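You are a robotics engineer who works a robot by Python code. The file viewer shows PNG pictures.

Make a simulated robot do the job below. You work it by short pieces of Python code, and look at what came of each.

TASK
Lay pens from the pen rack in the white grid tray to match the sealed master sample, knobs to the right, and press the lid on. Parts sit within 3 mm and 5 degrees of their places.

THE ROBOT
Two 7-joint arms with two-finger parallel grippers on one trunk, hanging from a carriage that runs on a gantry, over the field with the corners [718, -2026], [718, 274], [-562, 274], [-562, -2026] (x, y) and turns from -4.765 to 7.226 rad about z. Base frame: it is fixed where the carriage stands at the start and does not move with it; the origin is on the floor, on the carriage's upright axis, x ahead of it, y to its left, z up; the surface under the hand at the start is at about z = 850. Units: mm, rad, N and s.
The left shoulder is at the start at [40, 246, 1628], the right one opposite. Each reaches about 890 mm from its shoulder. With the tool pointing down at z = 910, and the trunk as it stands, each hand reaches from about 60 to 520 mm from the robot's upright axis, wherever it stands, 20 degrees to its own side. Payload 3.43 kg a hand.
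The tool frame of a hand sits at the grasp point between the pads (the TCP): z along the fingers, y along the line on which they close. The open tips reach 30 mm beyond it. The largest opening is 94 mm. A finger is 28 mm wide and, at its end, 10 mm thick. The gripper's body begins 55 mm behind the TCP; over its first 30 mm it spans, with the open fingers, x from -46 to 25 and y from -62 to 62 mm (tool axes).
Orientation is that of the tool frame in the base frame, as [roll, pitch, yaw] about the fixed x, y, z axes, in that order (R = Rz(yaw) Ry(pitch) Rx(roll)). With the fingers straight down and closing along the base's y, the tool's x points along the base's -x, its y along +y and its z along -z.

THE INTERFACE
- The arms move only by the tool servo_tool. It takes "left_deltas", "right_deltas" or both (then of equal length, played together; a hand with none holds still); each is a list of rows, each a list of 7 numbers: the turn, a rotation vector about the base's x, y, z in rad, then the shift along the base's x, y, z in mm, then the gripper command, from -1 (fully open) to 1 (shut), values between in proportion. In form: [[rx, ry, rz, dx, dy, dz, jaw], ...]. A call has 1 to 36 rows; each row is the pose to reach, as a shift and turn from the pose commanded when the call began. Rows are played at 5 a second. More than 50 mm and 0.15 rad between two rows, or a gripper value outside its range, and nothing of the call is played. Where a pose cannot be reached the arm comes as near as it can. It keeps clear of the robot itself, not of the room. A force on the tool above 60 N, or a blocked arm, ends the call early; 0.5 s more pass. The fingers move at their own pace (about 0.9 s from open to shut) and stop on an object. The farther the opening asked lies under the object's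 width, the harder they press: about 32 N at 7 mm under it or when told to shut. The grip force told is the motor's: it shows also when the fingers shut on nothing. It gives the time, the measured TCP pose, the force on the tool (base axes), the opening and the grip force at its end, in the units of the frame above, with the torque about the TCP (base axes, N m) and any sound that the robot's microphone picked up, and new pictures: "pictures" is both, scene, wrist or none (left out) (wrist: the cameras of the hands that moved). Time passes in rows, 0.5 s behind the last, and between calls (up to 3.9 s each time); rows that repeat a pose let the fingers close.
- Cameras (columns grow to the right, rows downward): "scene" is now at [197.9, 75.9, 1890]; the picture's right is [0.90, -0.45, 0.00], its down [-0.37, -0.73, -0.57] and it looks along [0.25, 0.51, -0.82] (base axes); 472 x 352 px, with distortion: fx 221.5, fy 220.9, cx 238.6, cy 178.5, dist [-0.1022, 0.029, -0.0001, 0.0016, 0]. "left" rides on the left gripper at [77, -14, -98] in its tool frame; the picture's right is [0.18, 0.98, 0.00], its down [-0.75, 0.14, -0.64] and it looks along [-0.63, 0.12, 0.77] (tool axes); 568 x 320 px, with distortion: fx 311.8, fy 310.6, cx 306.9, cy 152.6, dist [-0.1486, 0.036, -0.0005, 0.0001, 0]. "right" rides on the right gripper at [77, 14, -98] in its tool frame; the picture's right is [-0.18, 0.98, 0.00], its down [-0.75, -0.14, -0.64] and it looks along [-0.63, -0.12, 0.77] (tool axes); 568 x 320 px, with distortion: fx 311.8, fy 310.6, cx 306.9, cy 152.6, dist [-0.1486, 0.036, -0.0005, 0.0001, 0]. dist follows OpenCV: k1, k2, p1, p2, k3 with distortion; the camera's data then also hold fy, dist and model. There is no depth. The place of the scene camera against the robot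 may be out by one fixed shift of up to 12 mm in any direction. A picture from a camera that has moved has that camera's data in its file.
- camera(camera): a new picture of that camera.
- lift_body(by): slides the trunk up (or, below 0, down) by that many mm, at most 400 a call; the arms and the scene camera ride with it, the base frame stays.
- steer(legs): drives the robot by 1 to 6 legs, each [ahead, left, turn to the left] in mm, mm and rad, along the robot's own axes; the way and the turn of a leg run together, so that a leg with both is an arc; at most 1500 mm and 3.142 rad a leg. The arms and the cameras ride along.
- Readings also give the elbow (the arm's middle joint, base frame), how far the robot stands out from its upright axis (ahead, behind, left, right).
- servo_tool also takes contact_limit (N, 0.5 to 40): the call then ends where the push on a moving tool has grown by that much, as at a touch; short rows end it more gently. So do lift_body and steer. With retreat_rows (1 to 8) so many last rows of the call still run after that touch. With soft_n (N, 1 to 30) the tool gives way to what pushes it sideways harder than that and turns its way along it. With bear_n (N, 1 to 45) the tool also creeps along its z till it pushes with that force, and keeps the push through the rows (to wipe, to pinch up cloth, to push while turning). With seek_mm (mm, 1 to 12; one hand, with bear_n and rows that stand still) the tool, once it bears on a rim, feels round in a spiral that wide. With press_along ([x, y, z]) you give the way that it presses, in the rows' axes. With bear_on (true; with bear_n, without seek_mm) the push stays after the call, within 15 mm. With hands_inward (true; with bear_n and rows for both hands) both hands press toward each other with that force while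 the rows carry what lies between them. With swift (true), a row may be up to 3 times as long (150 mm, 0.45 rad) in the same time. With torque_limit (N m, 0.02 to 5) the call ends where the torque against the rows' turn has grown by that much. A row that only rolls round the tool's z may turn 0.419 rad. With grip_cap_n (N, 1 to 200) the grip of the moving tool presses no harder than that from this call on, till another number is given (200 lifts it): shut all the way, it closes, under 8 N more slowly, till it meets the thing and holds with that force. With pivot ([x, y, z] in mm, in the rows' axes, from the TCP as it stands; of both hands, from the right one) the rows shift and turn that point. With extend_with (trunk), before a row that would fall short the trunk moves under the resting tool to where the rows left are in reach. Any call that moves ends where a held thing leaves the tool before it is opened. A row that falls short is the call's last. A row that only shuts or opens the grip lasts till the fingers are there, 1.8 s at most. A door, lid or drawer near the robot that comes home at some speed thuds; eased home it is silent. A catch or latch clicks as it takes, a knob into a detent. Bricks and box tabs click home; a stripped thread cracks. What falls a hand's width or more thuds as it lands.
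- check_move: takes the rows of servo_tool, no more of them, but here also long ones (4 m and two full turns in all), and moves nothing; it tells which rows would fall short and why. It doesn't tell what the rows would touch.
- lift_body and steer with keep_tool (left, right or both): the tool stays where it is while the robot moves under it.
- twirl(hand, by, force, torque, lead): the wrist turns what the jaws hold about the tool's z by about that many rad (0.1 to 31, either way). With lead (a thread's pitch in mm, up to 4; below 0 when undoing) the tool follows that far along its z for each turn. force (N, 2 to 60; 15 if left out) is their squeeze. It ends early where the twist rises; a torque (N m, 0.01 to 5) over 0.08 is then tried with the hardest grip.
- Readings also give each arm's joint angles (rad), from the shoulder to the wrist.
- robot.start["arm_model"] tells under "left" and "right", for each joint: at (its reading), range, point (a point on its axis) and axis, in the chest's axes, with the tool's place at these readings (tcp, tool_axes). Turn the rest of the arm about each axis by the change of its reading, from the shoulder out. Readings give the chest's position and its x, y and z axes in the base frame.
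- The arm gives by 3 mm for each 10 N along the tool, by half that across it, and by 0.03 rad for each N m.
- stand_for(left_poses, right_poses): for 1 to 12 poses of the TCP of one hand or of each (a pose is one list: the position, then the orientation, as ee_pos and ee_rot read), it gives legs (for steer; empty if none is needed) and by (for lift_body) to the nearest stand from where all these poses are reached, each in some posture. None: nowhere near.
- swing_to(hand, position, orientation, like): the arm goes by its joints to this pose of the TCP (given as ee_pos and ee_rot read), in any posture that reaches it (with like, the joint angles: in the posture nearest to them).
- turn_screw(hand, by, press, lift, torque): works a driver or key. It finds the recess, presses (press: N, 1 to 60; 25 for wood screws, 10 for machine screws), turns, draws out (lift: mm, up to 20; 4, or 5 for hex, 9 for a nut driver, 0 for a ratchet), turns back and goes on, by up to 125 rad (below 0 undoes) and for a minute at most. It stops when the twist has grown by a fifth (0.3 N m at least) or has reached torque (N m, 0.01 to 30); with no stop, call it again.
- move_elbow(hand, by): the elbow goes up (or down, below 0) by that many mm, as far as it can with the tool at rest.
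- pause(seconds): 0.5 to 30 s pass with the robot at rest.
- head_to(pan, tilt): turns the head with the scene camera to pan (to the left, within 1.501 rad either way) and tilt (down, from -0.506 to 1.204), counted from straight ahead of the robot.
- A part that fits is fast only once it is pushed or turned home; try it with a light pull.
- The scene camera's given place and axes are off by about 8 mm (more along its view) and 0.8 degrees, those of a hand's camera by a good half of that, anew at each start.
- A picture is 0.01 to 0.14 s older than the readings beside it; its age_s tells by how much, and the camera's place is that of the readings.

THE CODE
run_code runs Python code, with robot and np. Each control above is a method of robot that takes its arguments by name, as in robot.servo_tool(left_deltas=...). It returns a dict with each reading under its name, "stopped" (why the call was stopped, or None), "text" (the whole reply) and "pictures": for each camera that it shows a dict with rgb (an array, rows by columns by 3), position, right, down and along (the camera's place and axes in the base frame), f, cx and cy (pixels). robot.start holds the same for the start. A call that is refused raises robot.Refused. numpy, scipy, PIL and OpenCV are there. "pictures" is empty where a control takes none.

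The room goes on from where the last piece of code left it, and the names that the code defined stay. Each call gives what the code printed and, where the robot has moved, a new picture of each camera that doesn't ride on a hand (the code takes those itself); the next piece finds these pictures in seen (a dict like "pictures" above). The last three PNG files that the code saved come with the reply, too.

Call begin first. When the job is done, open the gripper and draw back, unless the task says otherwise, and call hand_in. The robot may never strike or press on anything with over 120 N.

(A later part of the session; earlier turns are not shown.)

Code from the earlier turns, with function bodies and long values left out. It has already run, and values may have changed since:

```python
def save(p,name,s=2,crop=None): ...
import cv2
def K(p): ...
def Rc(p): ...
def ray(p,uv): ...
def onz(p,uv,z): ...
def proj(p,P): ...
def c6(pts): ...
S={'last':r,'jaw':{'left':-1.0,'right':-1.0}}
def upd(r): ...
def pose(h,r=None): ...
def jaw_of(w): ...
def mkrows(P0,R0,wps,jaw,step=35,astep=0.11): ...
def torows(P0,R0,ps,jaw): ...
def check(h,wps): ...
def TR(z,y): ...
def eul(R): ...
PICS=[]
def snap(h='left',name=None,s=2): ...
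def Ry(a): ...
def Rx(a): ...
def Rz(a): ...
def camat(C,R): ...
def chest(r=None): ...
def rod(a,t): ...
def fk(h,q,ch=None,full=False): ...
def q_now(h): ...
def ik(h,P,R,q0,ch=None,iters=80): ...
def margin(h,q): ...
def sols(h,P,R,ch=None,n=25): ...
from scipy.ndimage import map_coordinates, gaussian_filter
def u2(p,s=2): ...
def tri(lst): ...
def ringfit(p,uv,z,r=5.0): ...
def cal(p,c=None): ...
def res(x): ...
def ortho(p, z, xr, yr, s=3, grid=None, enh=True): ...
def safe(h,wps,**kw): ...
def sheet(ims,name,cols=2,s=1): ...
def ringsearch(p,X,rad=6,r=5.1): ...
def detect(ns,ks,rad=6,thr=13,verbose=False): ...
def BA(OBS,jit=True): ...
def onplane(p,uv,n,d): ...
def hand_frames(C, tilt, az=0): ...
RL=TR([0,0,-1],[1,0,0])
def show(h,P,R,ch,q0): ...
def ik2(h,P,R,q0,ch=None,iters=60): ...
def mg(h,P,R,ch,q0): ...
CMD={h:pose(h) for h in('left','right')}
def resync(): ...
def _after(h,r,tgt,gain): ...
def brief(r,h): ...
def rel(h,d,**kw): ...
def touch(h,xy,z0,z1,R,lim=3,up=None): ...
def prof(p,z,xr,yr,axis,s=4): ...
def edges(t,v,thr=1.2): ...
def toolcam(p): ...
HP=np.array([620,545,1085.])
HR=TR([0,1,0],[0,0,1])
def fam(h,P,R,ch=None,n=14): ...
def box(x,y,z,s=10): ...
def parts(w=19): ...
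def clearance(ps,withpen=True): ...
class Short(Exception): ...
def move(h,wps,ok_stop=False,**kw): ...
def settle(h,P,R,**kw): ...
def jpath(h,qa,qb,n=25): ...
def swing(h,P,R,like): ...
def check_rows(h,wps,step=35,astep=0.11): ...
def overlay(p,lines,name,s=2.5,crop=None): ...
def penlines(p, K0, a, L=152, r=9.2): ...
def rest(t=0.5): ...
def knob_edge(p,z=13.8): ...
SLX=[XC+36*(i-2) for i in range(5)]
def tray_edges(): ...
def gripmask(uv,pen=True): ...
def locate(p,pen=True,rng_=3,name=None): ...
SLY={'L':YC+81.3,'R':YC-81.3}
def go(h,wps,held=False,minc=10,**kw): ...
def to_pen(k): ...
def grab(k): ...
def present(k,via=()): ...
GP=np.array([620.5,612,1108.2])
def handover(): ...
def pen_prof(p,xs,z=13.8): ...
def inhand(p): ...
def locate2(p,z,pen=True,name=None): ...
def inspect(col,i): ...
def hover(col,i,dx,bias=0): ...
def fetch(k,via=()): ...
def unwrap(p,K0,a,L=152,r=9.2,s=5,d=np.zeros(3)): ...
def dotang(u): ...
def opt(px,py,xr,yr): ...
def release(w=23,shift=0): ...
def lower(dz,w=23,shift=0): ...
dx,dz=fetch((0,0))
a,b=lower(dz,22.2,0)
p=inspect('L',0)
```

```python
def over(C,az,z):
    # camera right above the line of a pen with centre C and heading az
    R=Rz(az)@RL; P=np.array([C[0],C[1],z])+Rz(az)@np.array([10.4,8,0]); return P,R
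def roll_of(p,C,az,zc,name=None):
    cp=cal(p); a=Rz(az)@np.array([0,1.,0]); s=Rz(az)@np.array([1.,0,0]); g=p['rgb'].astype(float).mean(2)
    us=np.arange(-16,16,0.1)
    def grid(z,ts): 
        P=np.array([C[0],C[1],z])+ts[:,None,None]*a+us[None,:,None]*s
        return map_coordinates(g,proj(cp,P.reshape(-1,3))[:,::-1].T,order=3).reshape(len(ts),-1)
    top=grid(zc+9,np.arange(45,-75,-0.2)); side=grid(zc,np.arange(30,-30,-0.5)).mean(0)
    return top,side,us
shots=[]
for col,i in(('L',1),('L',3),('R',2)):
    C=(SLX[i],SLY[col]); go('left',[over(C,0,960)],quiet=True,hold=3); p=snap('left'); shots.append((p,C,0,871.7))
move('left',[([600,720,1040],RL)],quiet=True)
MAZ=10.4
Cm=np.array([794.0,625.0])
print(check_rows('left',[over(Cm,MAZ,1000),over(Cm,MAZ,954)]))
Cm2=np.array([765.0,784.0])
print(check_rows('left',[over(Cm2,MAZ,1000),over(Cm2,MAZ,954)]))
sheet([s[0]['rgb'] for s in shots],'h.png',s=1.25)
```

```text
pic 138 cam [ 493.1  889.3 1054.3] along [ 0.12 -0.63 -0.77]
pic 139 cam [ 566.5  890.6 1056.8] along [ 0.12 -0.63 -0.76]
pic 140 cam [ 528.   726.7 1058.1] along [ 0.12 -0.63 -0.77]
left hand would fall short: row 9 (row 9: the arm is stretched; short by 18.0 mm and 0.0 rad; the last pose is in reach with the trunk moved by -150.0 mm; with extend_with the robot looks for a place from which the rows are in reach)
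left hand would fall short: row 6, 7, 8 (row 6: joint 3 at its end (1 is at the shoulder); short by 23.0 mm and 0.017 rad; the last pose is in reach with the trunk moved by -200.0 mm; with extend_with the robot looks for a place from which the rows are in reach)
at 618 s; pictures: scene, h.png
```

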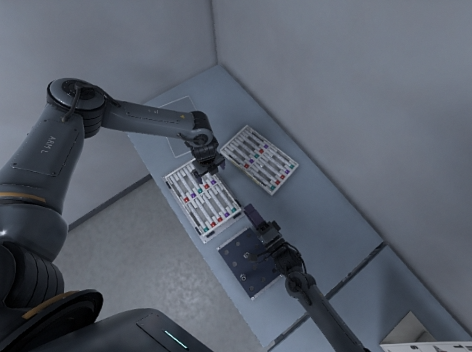

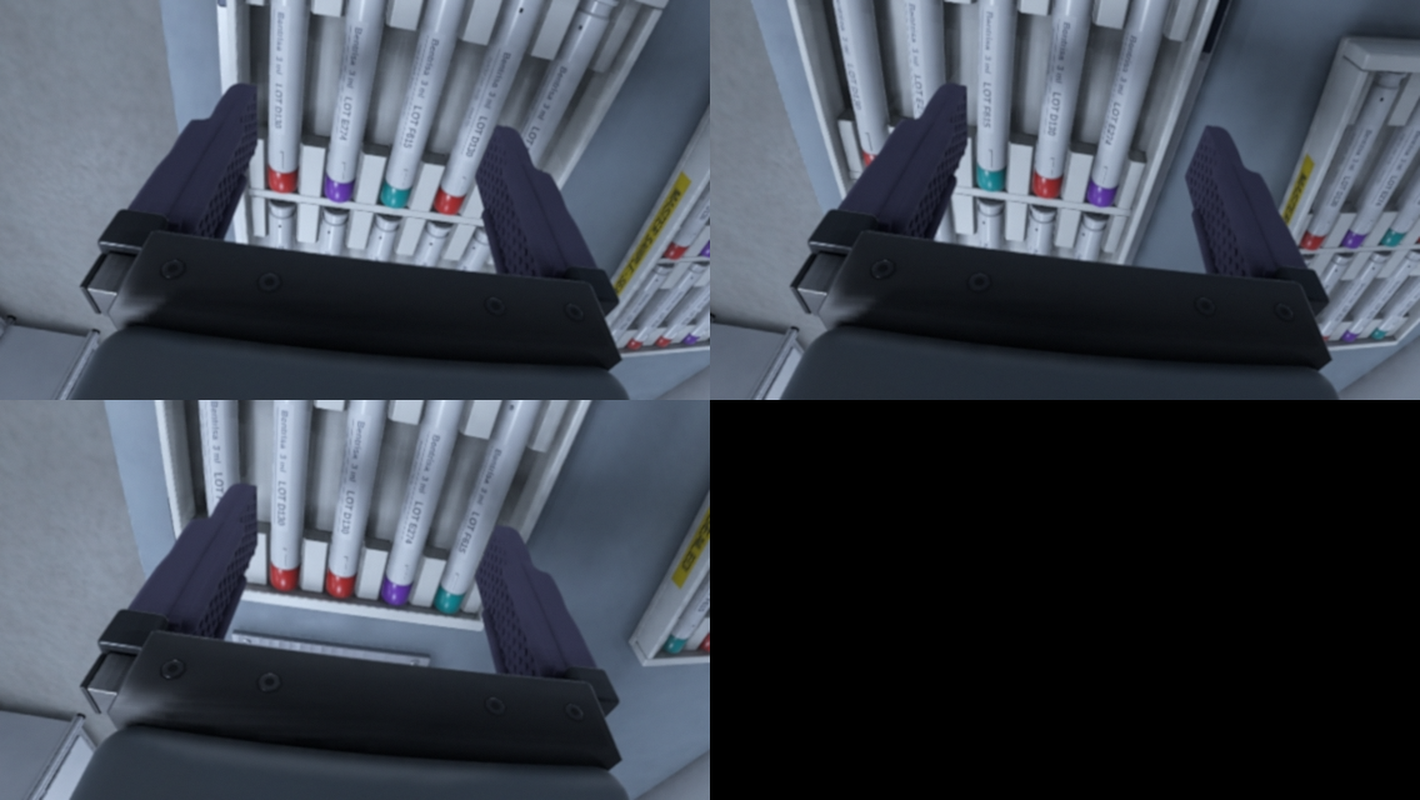

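```python
go('left',[([740,680,1040],RL),over(Cm,MAZ,990)],hold=3); pm=snap('left','l.png',2.5)
move('left',[([740,680,1040],RL),([600,720,1040],RL)],quiet=True)
import matplotlib
```

```text
left P [804.8 636.  987.4] rot [-3.14, 0.001, 1.752] F [0.2, -0.9, 0.4] w 94.0 g 0.0 t 621.7
pic 141 cam [ 776.3  709.7 1085.2] along [ 0.23 -0.6  -0.77]
Traceback (most recent call last):
  File "code65", line 4, in <module>
    import matplotlib
ModuleNotFoundError: No module named 'matplotlib'
at 624 s; pictures: scene, l.png
```

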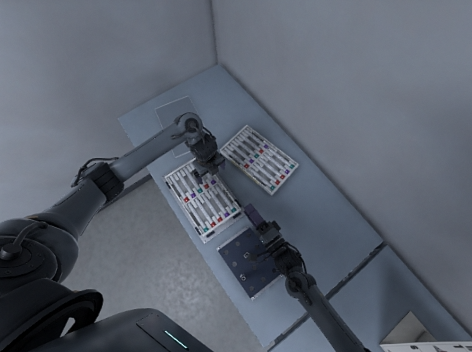

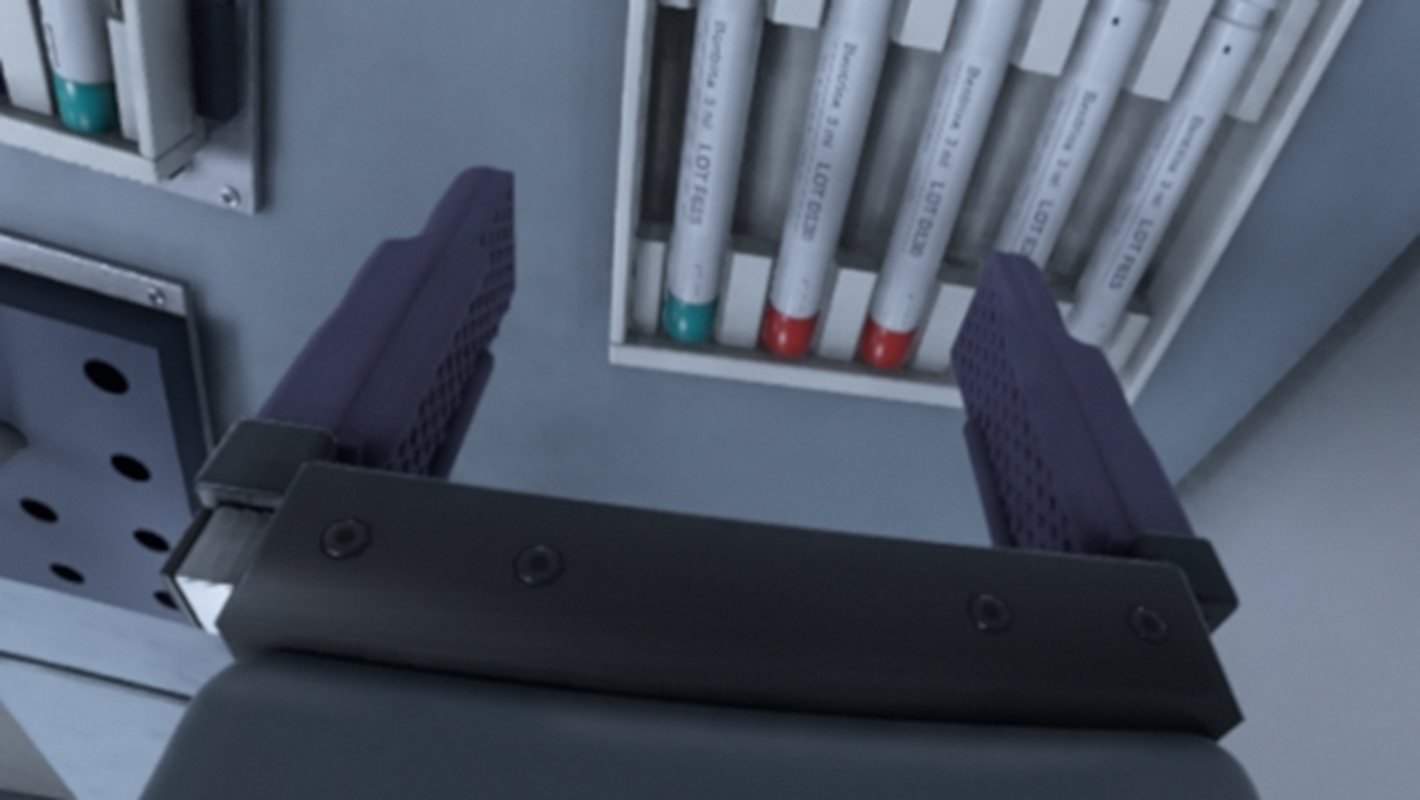

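```python
def strip(p,C,az,z,s=10):
    cp=cal(p); a=Rz(az)@np.array([0,1.,0]); sd=Rz(az)@np.array([1.,0,0])
    us=np.arange(-14,14,1/s); ts=np.arange(42,-50,-1/s)
    P=np.array([C[0],C[1],z])+ts[:,None,None]*a+us[None,:,None]*sd
    uv=proj(cp,P.reshape(-1,3)).reshape(len(ts),-1,2).astype('float32')
    im=cv2.remap(np.ascontiguousarray(p['rgb']),uv[...,0],uv[...,1],cv2.INTER_CUBIC).astype(float)
    lo,hi=np.percentile(im,[2,99.5]); return np.clip((im-lo)/(hi-lo)*255,0,255).astype('uint8')
st=[strip(pm,Cm,MAZ,872)]+[strip(p,C,az,878) for p,C,az,zc in shots]
for a in st:
    g=a.astype(float).mean(2); v=g[150:650].mean(0); print(edges(np.arange(-14,14,.1),v,thr=1.0))
save(np.concatenate(st,1),'u.png',1)
```

```text
[(-7.4, 8.0), (-4.1, 2.1), (-2.6, -1.5), (-0.3, 1.1), (3.4, -1.7), (7.7, -2.0), (10.6, -5.1)]
[(-6.7, 2.1), (-4.7, 2.2), (-3.3, -2.4), (0.5, 1.6), (2.7, -1.5), (7.7, -1.9), (9.8, -4.7), (12.4, 1.1), (13.6, 1.2)]
[(-6.7, 2.0), (-4.6, 2.0), (-3.1, -2.6), (0.7, 1.6), (3.1, -1.5), (7.3, -1.5), (9.7, -5.3), (13.6, 1.1)]
[(-6.9, 2.1), (-4.8, 2.2), (-3.4, -2.5), (0.3, 1.8), (2.6, -1.6), (7.5, -1.9), (9.6, -4.2)]
at 624 s; pictures: u.png
```

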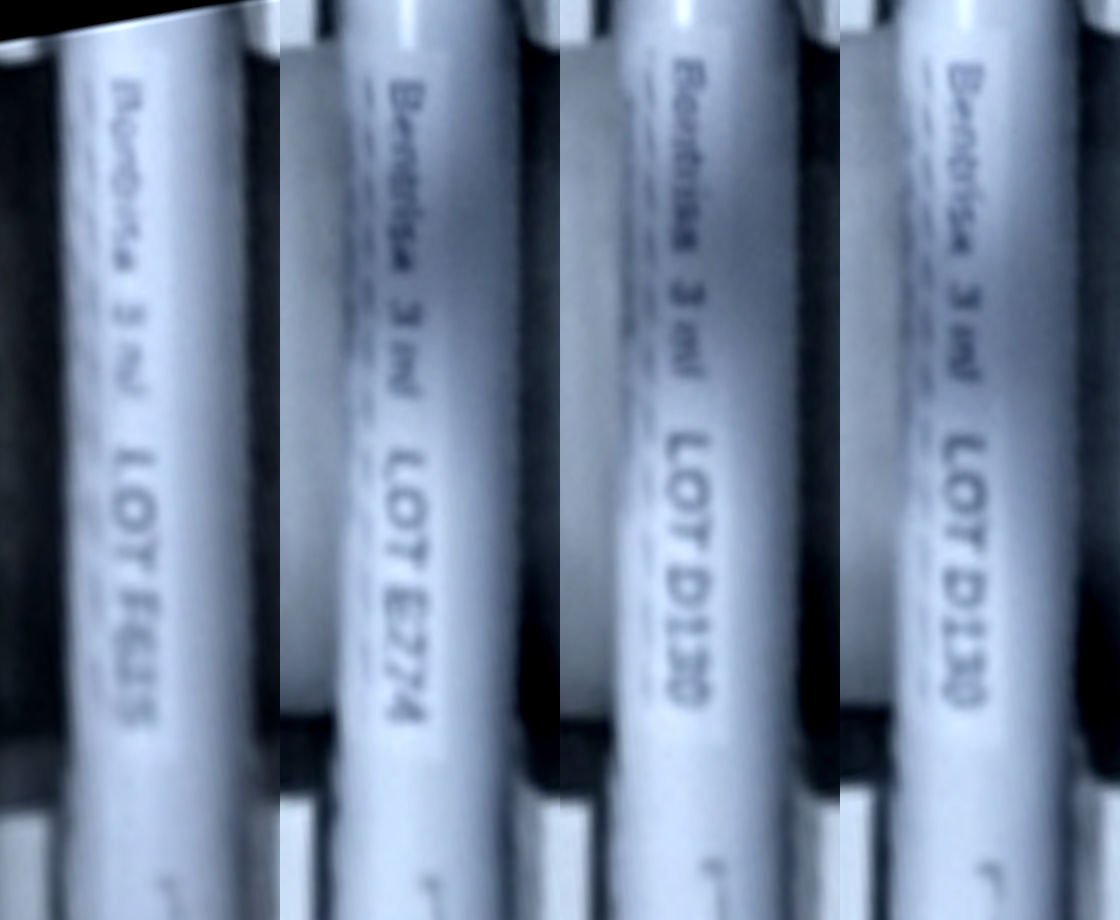

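```python
print(q_now('left'),S['last']['left_elbow'])
def roll_prof(p,dx,dz,ph):
    tc=toolcam(p); g=p['rgb'].astype(float).mean(2); xs=np.arange(22,35,0.3)+dx
    X,PH=np.meshgrid(xs,np.radians(ph)); P=np.c_[X.ravel(),9.2*np.sin(PH).ravel(),23-dz-9.2*np.cos(PH).ravel()]
    v=map_coordinates(g,proj(tc,P)[:,::-1].T,order=3).reshape(X.shape)
    return v.mean(1),v.std(1)
PHS=np.arange(-65,45,1.0)
def text_angle(p,dx=0,dz=0):
    from scipy.ndimage import gaussian_filter1d as g1
    m,s=roll_prof(p,dx,dz,PHS); d=g1(m,16,mode='nearest')-g1(m,4); sc=d/d.max()+g1(s,4)/s.max()
    return PHS[np.argmax(sc)]
for n,dx_,dz_ in((41,0,0),(52,-1.7,1.3),(62,-1.7,-.9),(72,-.7,.6),(82,0,-1.3),(92,-.8,.9),(102,3,.3),(114,1,.3),(124,1.2,1.1),(134,1.3,.7)): print(n,text_angle(PICS[n],dx_,dz_),end=' | ')
print()
print(check_rows('left',[([620,680,1165],RL),([620.5,612,1160],RL),(GP,RL)]))
```

```text
[ 0.41  0.62 -0.52  1.36 -1.45 -0.84 -0.17] [314.0, 734.8, 1327.9]
41 -11.0 | 52 -11.0 | 62 -12.0 | 72 -11.0 | 82 -12.0 | 92 -12.0 | 102 -12.0 | 114 -12.0 | 124 -12.0 | 134 -12.0 | 
every row is in reach
at 624 s; pictures: scene
```

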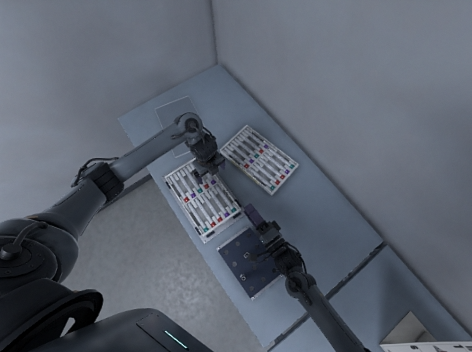

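```python
r=upd(robot.move_elbow(hand='left',by=120)); brief(r,'left'); print(q_now('left'),r['left_elbow'])
def regrip(col,i,bias=0):
    T=np.array([SLX[i]+bias,SLY[col]-4.9,925])
    go('left',[([T[0],T[1],980],RL)],jaw=jaw_of(22.4),quiet=True,hold=4,gain=0.4)
    move('left',[([T[0],T[1],950],RL)],quiet=True,gain=0.3)
    move('left',[(T,RL)],step=12,hold=3,quiet=True); print(q_now('left'))
    p=snap('left'); E,o=locate2(p,CMD['left'][0][2],name='l.png')
    ev,ec,er=E-T,CMD['left'][0]-T,pose('left')[0]-T
    print('target',T,'vision',ev,'cmd',ec,'read',er,o.ravel())
    e=0.5*ev+0.35*ec+0.15*er; e[2]=0
    assert np.abs(e).max()<3
    rel('left',-e,gain=0,quiet=True)
    r=move('left',[([*CMD['left'][0][:2],895.3],RL)],step=2,contact_limit=4,gain=0,hold=3)
    a=snap('left')
    r=rel('left',[0,0,0],jaw=1,hold=5,gain=0); assert 16<r['left_width']<20.5
    rel('left',[0,0,28],step=3,contact_limit=6,gain=0)
    b=snap('left'); sheet([a['rgb'],b['rgb']],'h.png',s=1.25)
    return b
b=regrip('L',4,-0.3)
print(knob_edge(b),text_angle(b))
```

```text
left P [ 600.5  720.2 1038.1] rot [-3.141, 0.001, 1.575] F [-0.7, 0.6, 0.0] w 94.0 g 0.0 t 625.9
[ 1.03  0.84 -1.64  1.47 -1.05 -0.3   0.2 ] [366.1, 801.5, 1445.7]
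[ 0.9   0.6  -1.7   0.79 -0.82 -0.05 -0.17]
pic 142 cam [ 589.9  878.  1023.4] along [ 0.11 -0.63 -0.77]
target [604.35 800.   925.  ] vision [-0.81  0.4   0.16] cmd [0.14 0.08 0.16] read [0.95 0.5  1.1 ] [ -0.5   21.17 116.     0.4   23.81  80.  ]
left P [605.2 798.8 897.4] rot [-3.138, 0.0, 1.568] F [-0.4, -0.5, 0.6] w 22.4 g 0.0 t 634.1
pic 143 cam [592.3 874.6 994.2] along [ 0.11 -0.63 -0.77]
left P [604.8 798.5 896.9] rot [-3.138, 0.0, 1.568] F [1.0, 0.1, -0.3] w 17.3 g 31.8 t 635.9
left P [604.6 797.7 923.9] rot [-3.138, 0.0, 1.568] F [0.0, -0.9, 0.1] w 17.3 g 32.5 t 638.5
pic 144 cam [ 590.9  875.6 1022.3] along [ 0.11 -0.63 -0.77]
(np.float64(-53.30000000000019), np.float64(0.18845562137532923), array([ 76.63,  48.62, 132.1 ])) -32.0
at 639 s; pictures: scene, l.png, h.png
```

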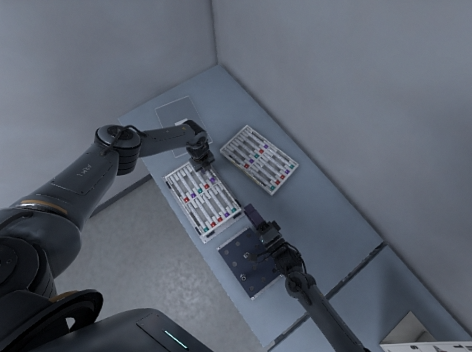

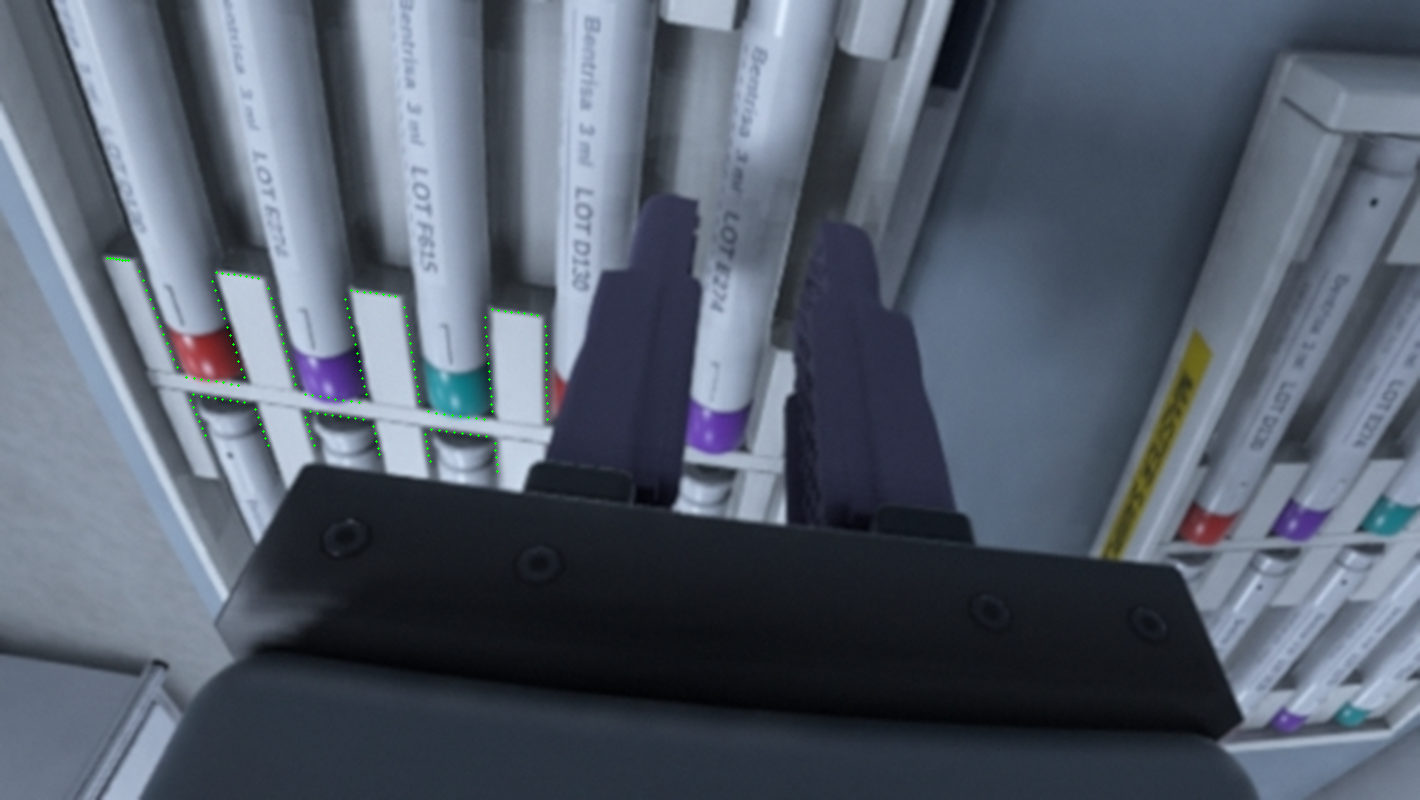

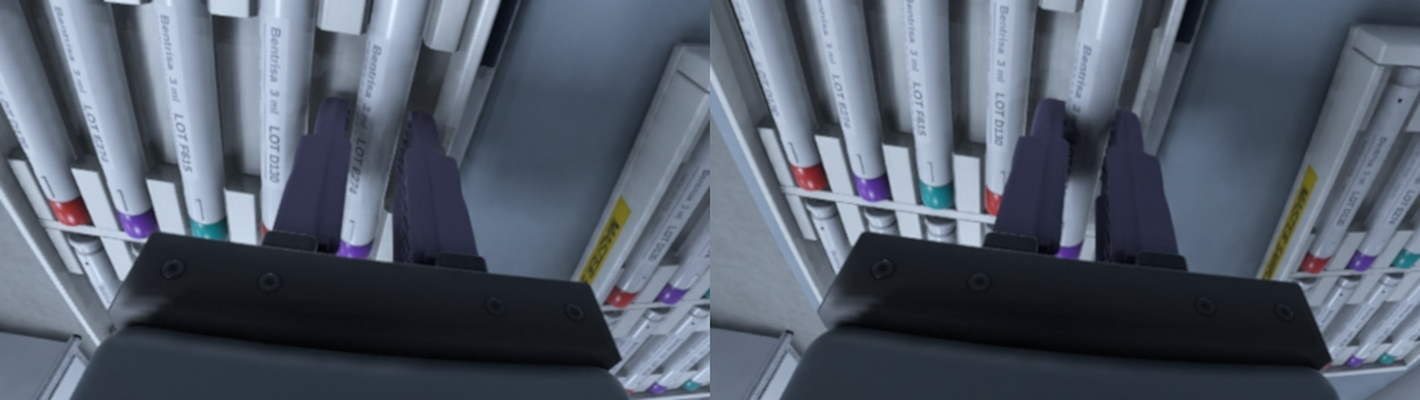

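```python
def reroll(ang):
    go('left',[([CMD['left'][0][0],CMD['left'][0][1],990],RL),([620,690,1108],RL)],quiet=True)
    move('left',[(GP,RL)],step=20,hold=3)
    Ra,Rb=Ry(-ang/2)@HR,Ry(ang/2)@HR
    go('right',[(HP-[0,60,0],Ra)],jaw=jaw_of(42),quiet=True)
    move('right',[(HP,Ra)],step=10,contact_limit=4,hold=3)
    a=snap('right')
    r=rel('right',[0,0,0],jaw=1,hold=5,gain=0); print('   left F',r['left_ft_force']); assert 16<r['right_width']<20.5
    r=rel('left',[0,0,0],jaw=jaw_of(34),hold=4,gain=0,quiet=True)
    move('right',[(CMD['right'][0],Ry(ang)@CMD['right'][1])],gain=0,hold=3,quiet=True)
    b=snap('left')
    r=rel('left',[0,0,0],jaw=1,hold=5,gain=0); print('   right F',r['right_ft_force']); assert 16<r['left_width']<20.5
    rel('right',[0,0,0],jaw=jaw_of(42),hold=4,gain=0,quiet=True)
    r=rel('right',[0,-60,0],step=20,quiet=True); assert 16<r['left_width']<20.5
    c=snap('left'); d=snap('right'); sheet([x['rgb'] for x in(a,b,c,d)],'h.png',s=1.25)
    dx,dz=inhand(c); print('angle',text_angle(c,dx,dz))
    return dx,dz
dx,dz=reroll(20)
```

```text
left P [ 619.3  611.  1108.2] rot [-3.141, -0.003, 1.568] F [-1.1, 0.3, -0.6] w 17.3 g 32.0 t 642.1
right P [ 620.3  545.1 1084.4] rot [1.57, 0.173, 3.14] F [0.0, 0.6, 0.6] w 41.5 g 0.1 t 646.3
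pic 145 cam [ 541.2  447.6 1084. ] along [ 0.64  0.77 -0.  ]
right P [ 619.4  543.3 1084.1] rot [1.568, 0.173, 3.141] F [0.2, 0.0, 1.0] w 17.5 g 31.5 t 648.1
   left F [0.5, 1.3, -1.6]
pic 146 cam [ 605.7  688.8 1207.5] along [ 0.12 -0.63 -0.77]
left P [ 619.6  611.2 1108.6] rot [3.14, -0.002, 1.568] F [1.3, 0.3, -0.4] w 16.9 g 32.7 t 653.0
   right F [-1.7, -1.1, 0.9]
pic 147 cam [ 605.7  688.6 1207.4] along [ 0.12 -0.63 -0.77]
pic 148 cam [ 546.8  386.6 1110.8] along [ 0.6   0.77 -0.23]
inhand: label 1.6 corr 0.92 knob 1.7 -> dx 1.5 dz -0.1
angle -14.0
at 656 s; pictures: scene, h.png
```

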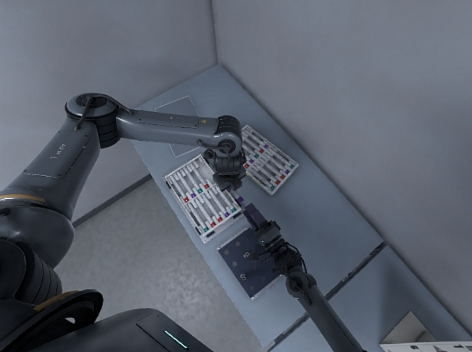

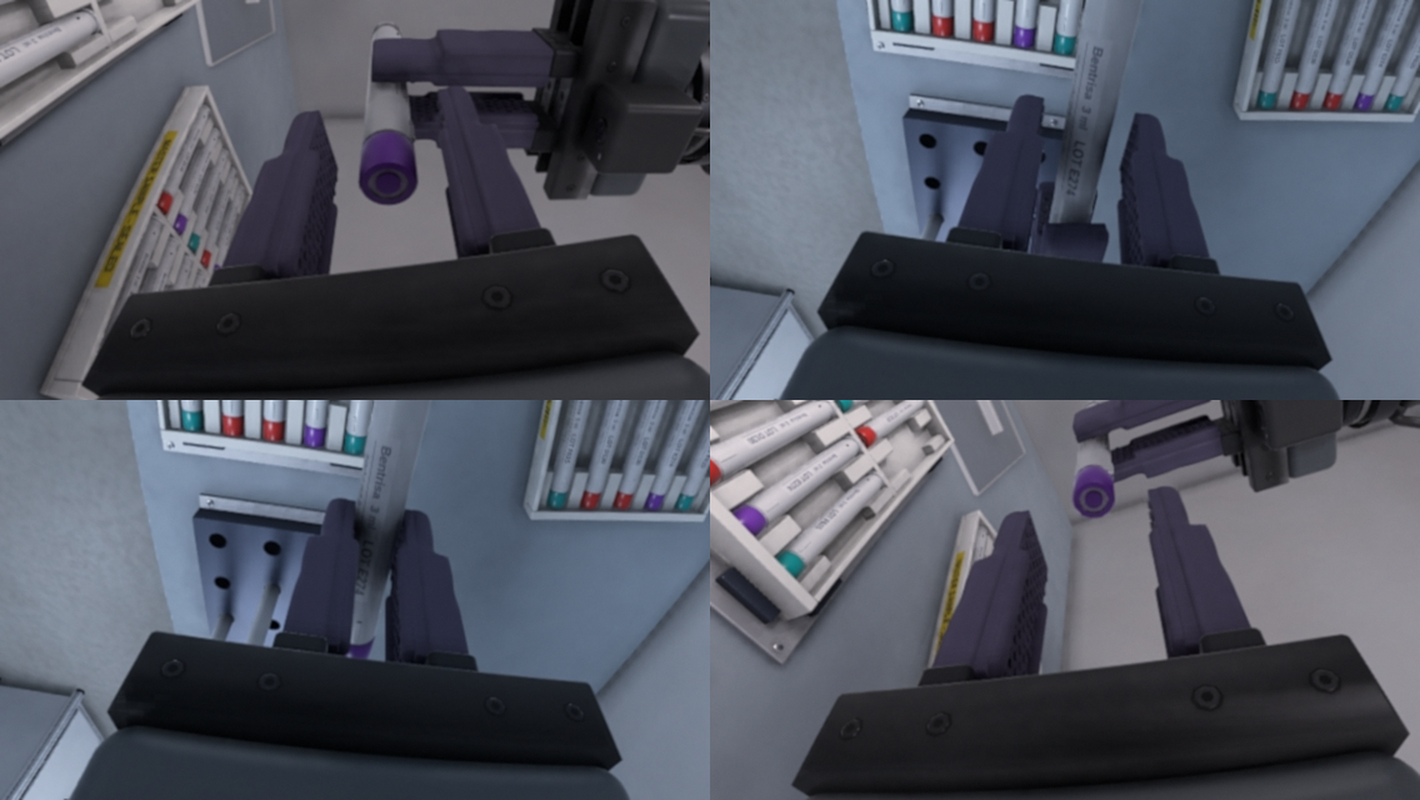

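```python
T=hover('L',4,dx,0.2)
a,b=lower(dz,22.4,0); p=inspect('L',4); sheet([a['rgb'],b['rgb'],p['rgb']],'h2.png',s=1.25)
```

```text
[ 0.9   0.6  -1.72  0.78 -0.8  -0.04 -0.16]
pic 149 cam [ 589.8  875.3 1019.3] along [ 0.12 -0.63 -0.77]
target [604.85 798.47 922.  ] vision [0.56 1.45 0.01] cmd [-0.11  0.01  0.01] read [-0.75  0.03  0.1 ] [ -1.4   18.83 116.    -1.8   22.98  82.  ]
left P [604.1 796.2 900. ] rot [3.136, 0.003, 1.568] F [-0.7, -0.6, -0.2] w 16.9 g 31.9 t 663.6
   torque [0.0, -0.01, 0.0]
seated [604.45 797.45 895.64] expected 895.142857142857 F [0.0, -0.1, 3.0] T [0.15, 0.05, 0.05]
pic 150 cam [590.7 873.5 994.9] along [ 0.12 -0.63 -0.77]
left P [605.1 798.1 895.7] rot [3.138, -0.004, 1.57] F [0.1, 0.1, 0.1] w 22.2 g 0.1 t 669.9
pic 151 cam [591.1 875.5 994.9] along [ 0.12 -0.63 -0.77]
left P [605.  796.6 901. ] rot [3.136, -0.004, 1.572] F [-0.5, -0.1, 0.4] w 22.2 g 0.0 t 671.1
pic 152 cam [ 560.6  945.4 1097.9] along [ 0.12 -0.63 -0.77]
[  0.    16.75 344.    -1.8   17.48 128.  ]
at 674 s; pictures: scene, l.png, o.png, h2.png
```

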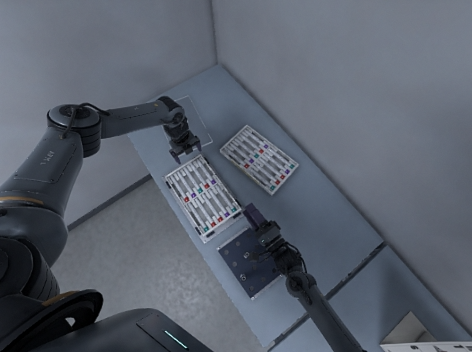

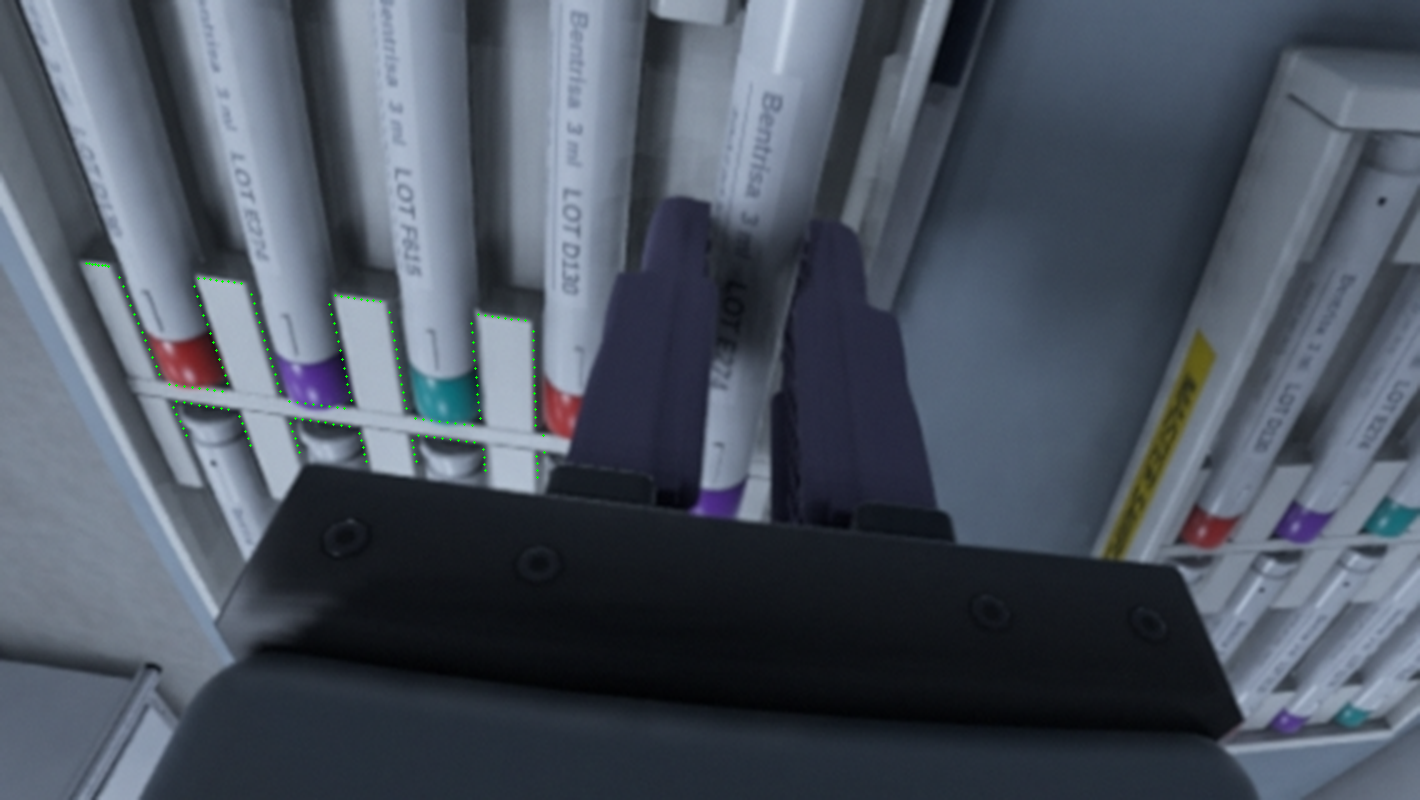

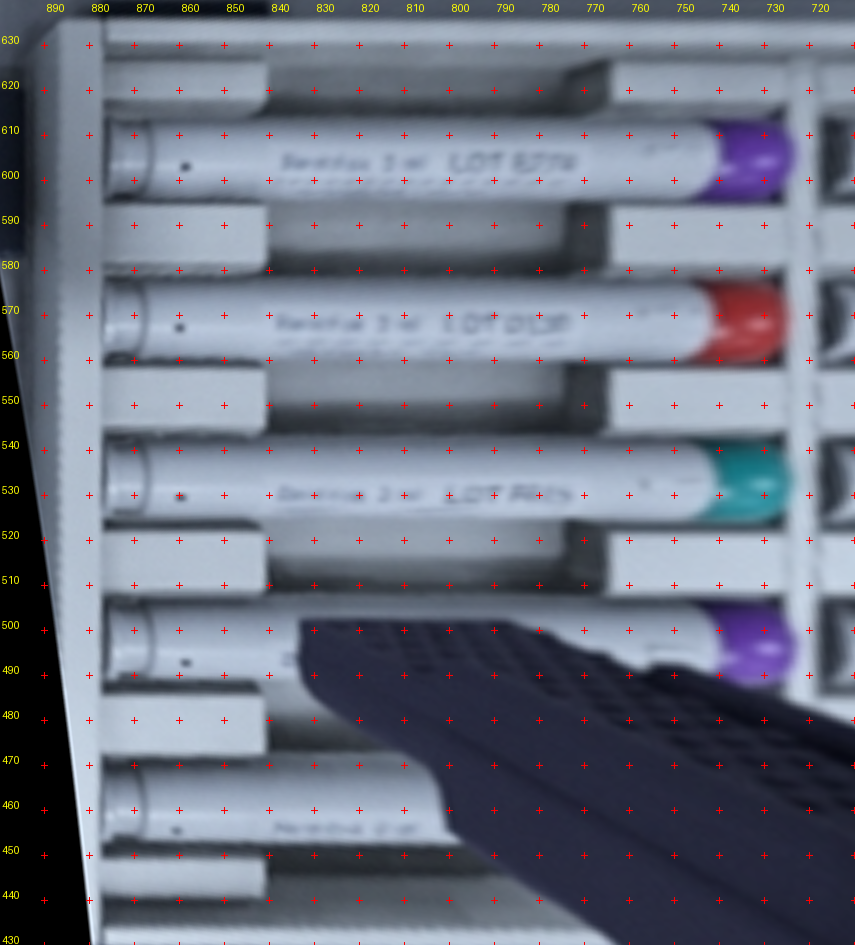

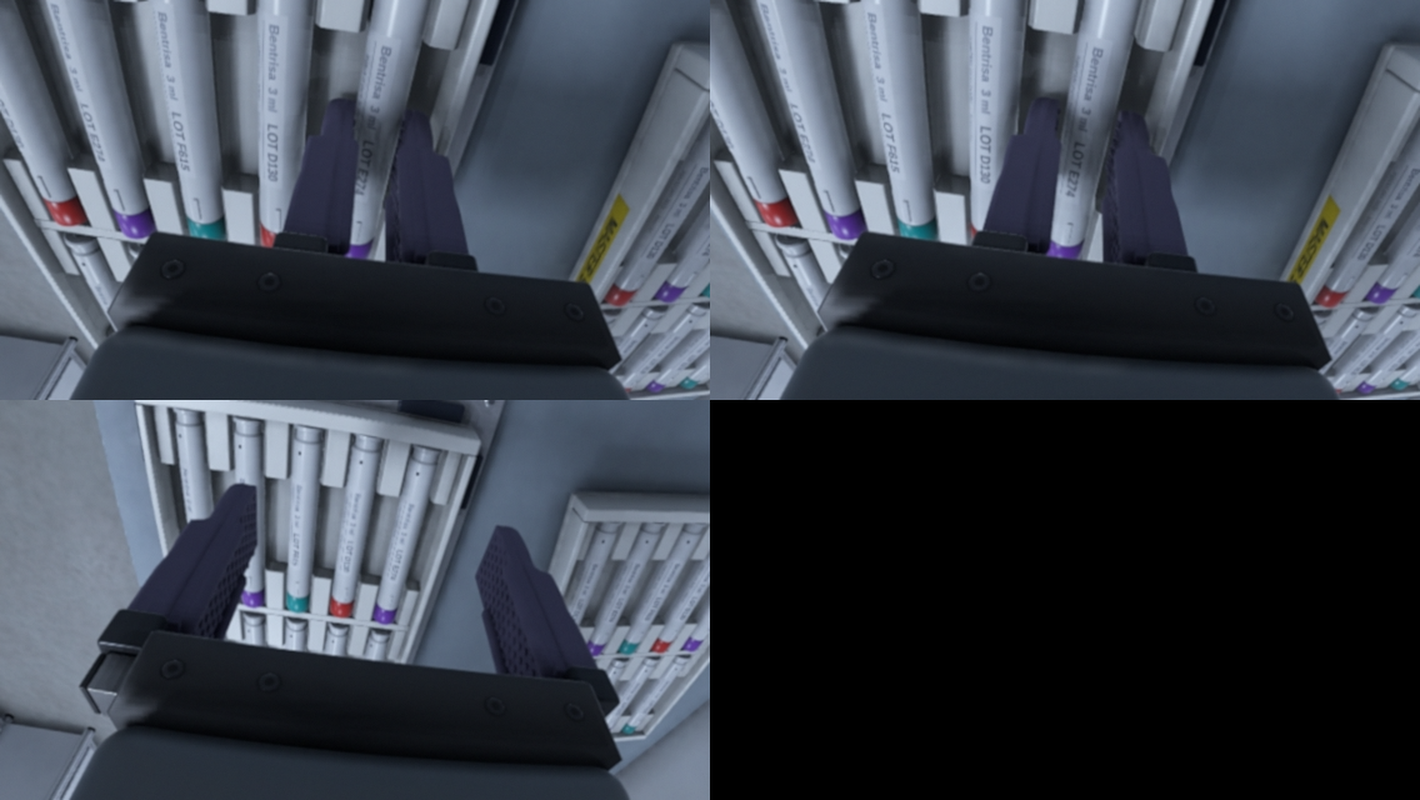

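```python
b=regrip('R',4,0.2)
ke=knob_edge(b)[0]; ang=text_angle(b,ke+53.6,0); print(ke,ang)
assert -50<ang<-16
dx,dz=reroll((-12.5-ang)*1.05)
T=hover('R',4,dx-0.5,0.3)
a,b=lower(dz,22.4,0); p=inspect('R',4); sheet([a['rgb'],b['rgb'],p['rgb']],'h2.png',s=1.25)
```

```text
[ 0.85  0.56 -1.7   1.19 -0.85 -0.36  0.15]
pic 153 cam [ 590.6  715.4 1023. ] along [ 0.12 -0.63 -0.77]
target [604.85 637.4  925.  ] vision [-1.   -0.2  -0.06] cmd [ 0.01  0.03 -0.06] read [ 0.05  0.2  -0.4 ] [ 0.7  20.38 84.    1.1  24.4  32.  ]
left P [605.4 637.8 897.3] rot [-3.141, 0.0, 1.569] F [-0.3, -0.1, -0.2] w 22.4 g 0.0 t 687.7
pic 154 cam [590.5 715.2 995.1] along [ 0.12 -0.63 -0.77]
left P [605.5 637.8 897.4] rot [-3.141, 0.0, 1.569] F [0.8, -0.2, -0.4] w 17.2 g 31.7 t 689.6
left P [605.3 638.9 923. ] rot [-3.141, 0.0, 1.569] F [-0.1, 0.3, -0.2] w 17.2 g 32.0 t 692.2
pic 155 cam [ 591.2  715.9 1022.1] along [ 0.12 -0.63 -0.77]
-53.60000000000019 -33.0
left P [ 619.6  613.3 1108.8] rot [-3.141, 0.0, 1.57] F [0.0, 0.0, 0.5] w 17.2 g 32.3 t 696.5
right P [ 620.1  545.3 1084.6] rot [1.573, 0.183, -3.14] F [0.1, -0.5, -0.2] w 41.7 g 0.0 t 701.1
pic 156 cam [ 540.6  447.  1085.1] along [ 0.64  0.77 -0.  ]
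right P [ 620.1  545.2 1084.4] rot [1.576, 0.186, -3.14] F [0.9, -0.4, 0.2] w 17.6 g 32.2 t 703.0
   left F [-0.1, 0.2, 0.2]
pic 157 cam [ 605.1  691.1 1205.5] along [ 0.12 -0.63 -0.77]
left P [ 619.8  613.2 1108.7] rot [3.141, 0.001, 1.57] F [2.6, -0.4, -0.5] w 17.0 g 31.8 t 708.0
   right F [-3.1, -0.6, -0.3]
pic 158 cam [ 605.   691.1 1205.4] along [ 0.12 -0.63 -0.77]
pic 159 cam [ 547.5  387.6 1114.3] along [ 0.6   0.77 -0.23]
inhand: label 0.5 corr 0.95 knob 1.0 -> dx 0.2 dz -0.7
angle -13.0
[ 0.87  0.56 -1.74  1.19 -0.83 -0.34  0.17]
pic 160 cam [ 590.3  715.5 1020.7] along [ 0.12 -0.63 -0.77]
target [604.95 637.73 922.  ] vision [-1.14 -0.3   0.  ] cmd [-0.08  0.04  0.  ] read [-0.55  0.27  0.  ] [ 0.2  19.59 84.    0.9  25.   32.  ]
left P [604.6 636.7 900.5] rot [-3.141, 0.001, 1.569] F [-0.2, -0.4, 0.4] w 17.0 g 32.1 t 721.8
   torque [0.04, 0.01, -0.03]
seated [605.74 637.94 894.61] expected 895.7142857142854 F [0.9, -0.7, 2.1] T [0.06, -0.01, -0.02]
pic 161 cam [592.9 715.5 994. ] along [ 0.12 -0.63 -0.77]
left P [604.7 638.9 895.2] rot [-3.14, -0.002, 1.58] F [-1.0, -0.4, -0.6] w 22.3 g 0.0 t 730.1
pic 162 cam [591.3 715.1 994.1] along [ 0.12 -0.63 -0.77]
left P [606.7 638.  901.9] rot [3.141, -0.002, 1.58] F [-1.2, -1.0, 0.5] w 22.3 g 0.1 t 731.2
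pic 163 cam [ 564.4  782.4 1098.6] along [ 0.12 -0.63 -0.76]
[  1.3   17.06 245.    -0.7   18.29  91.  ]
at 734 s; pictures: scene, l.png, o.png, h2.png
```

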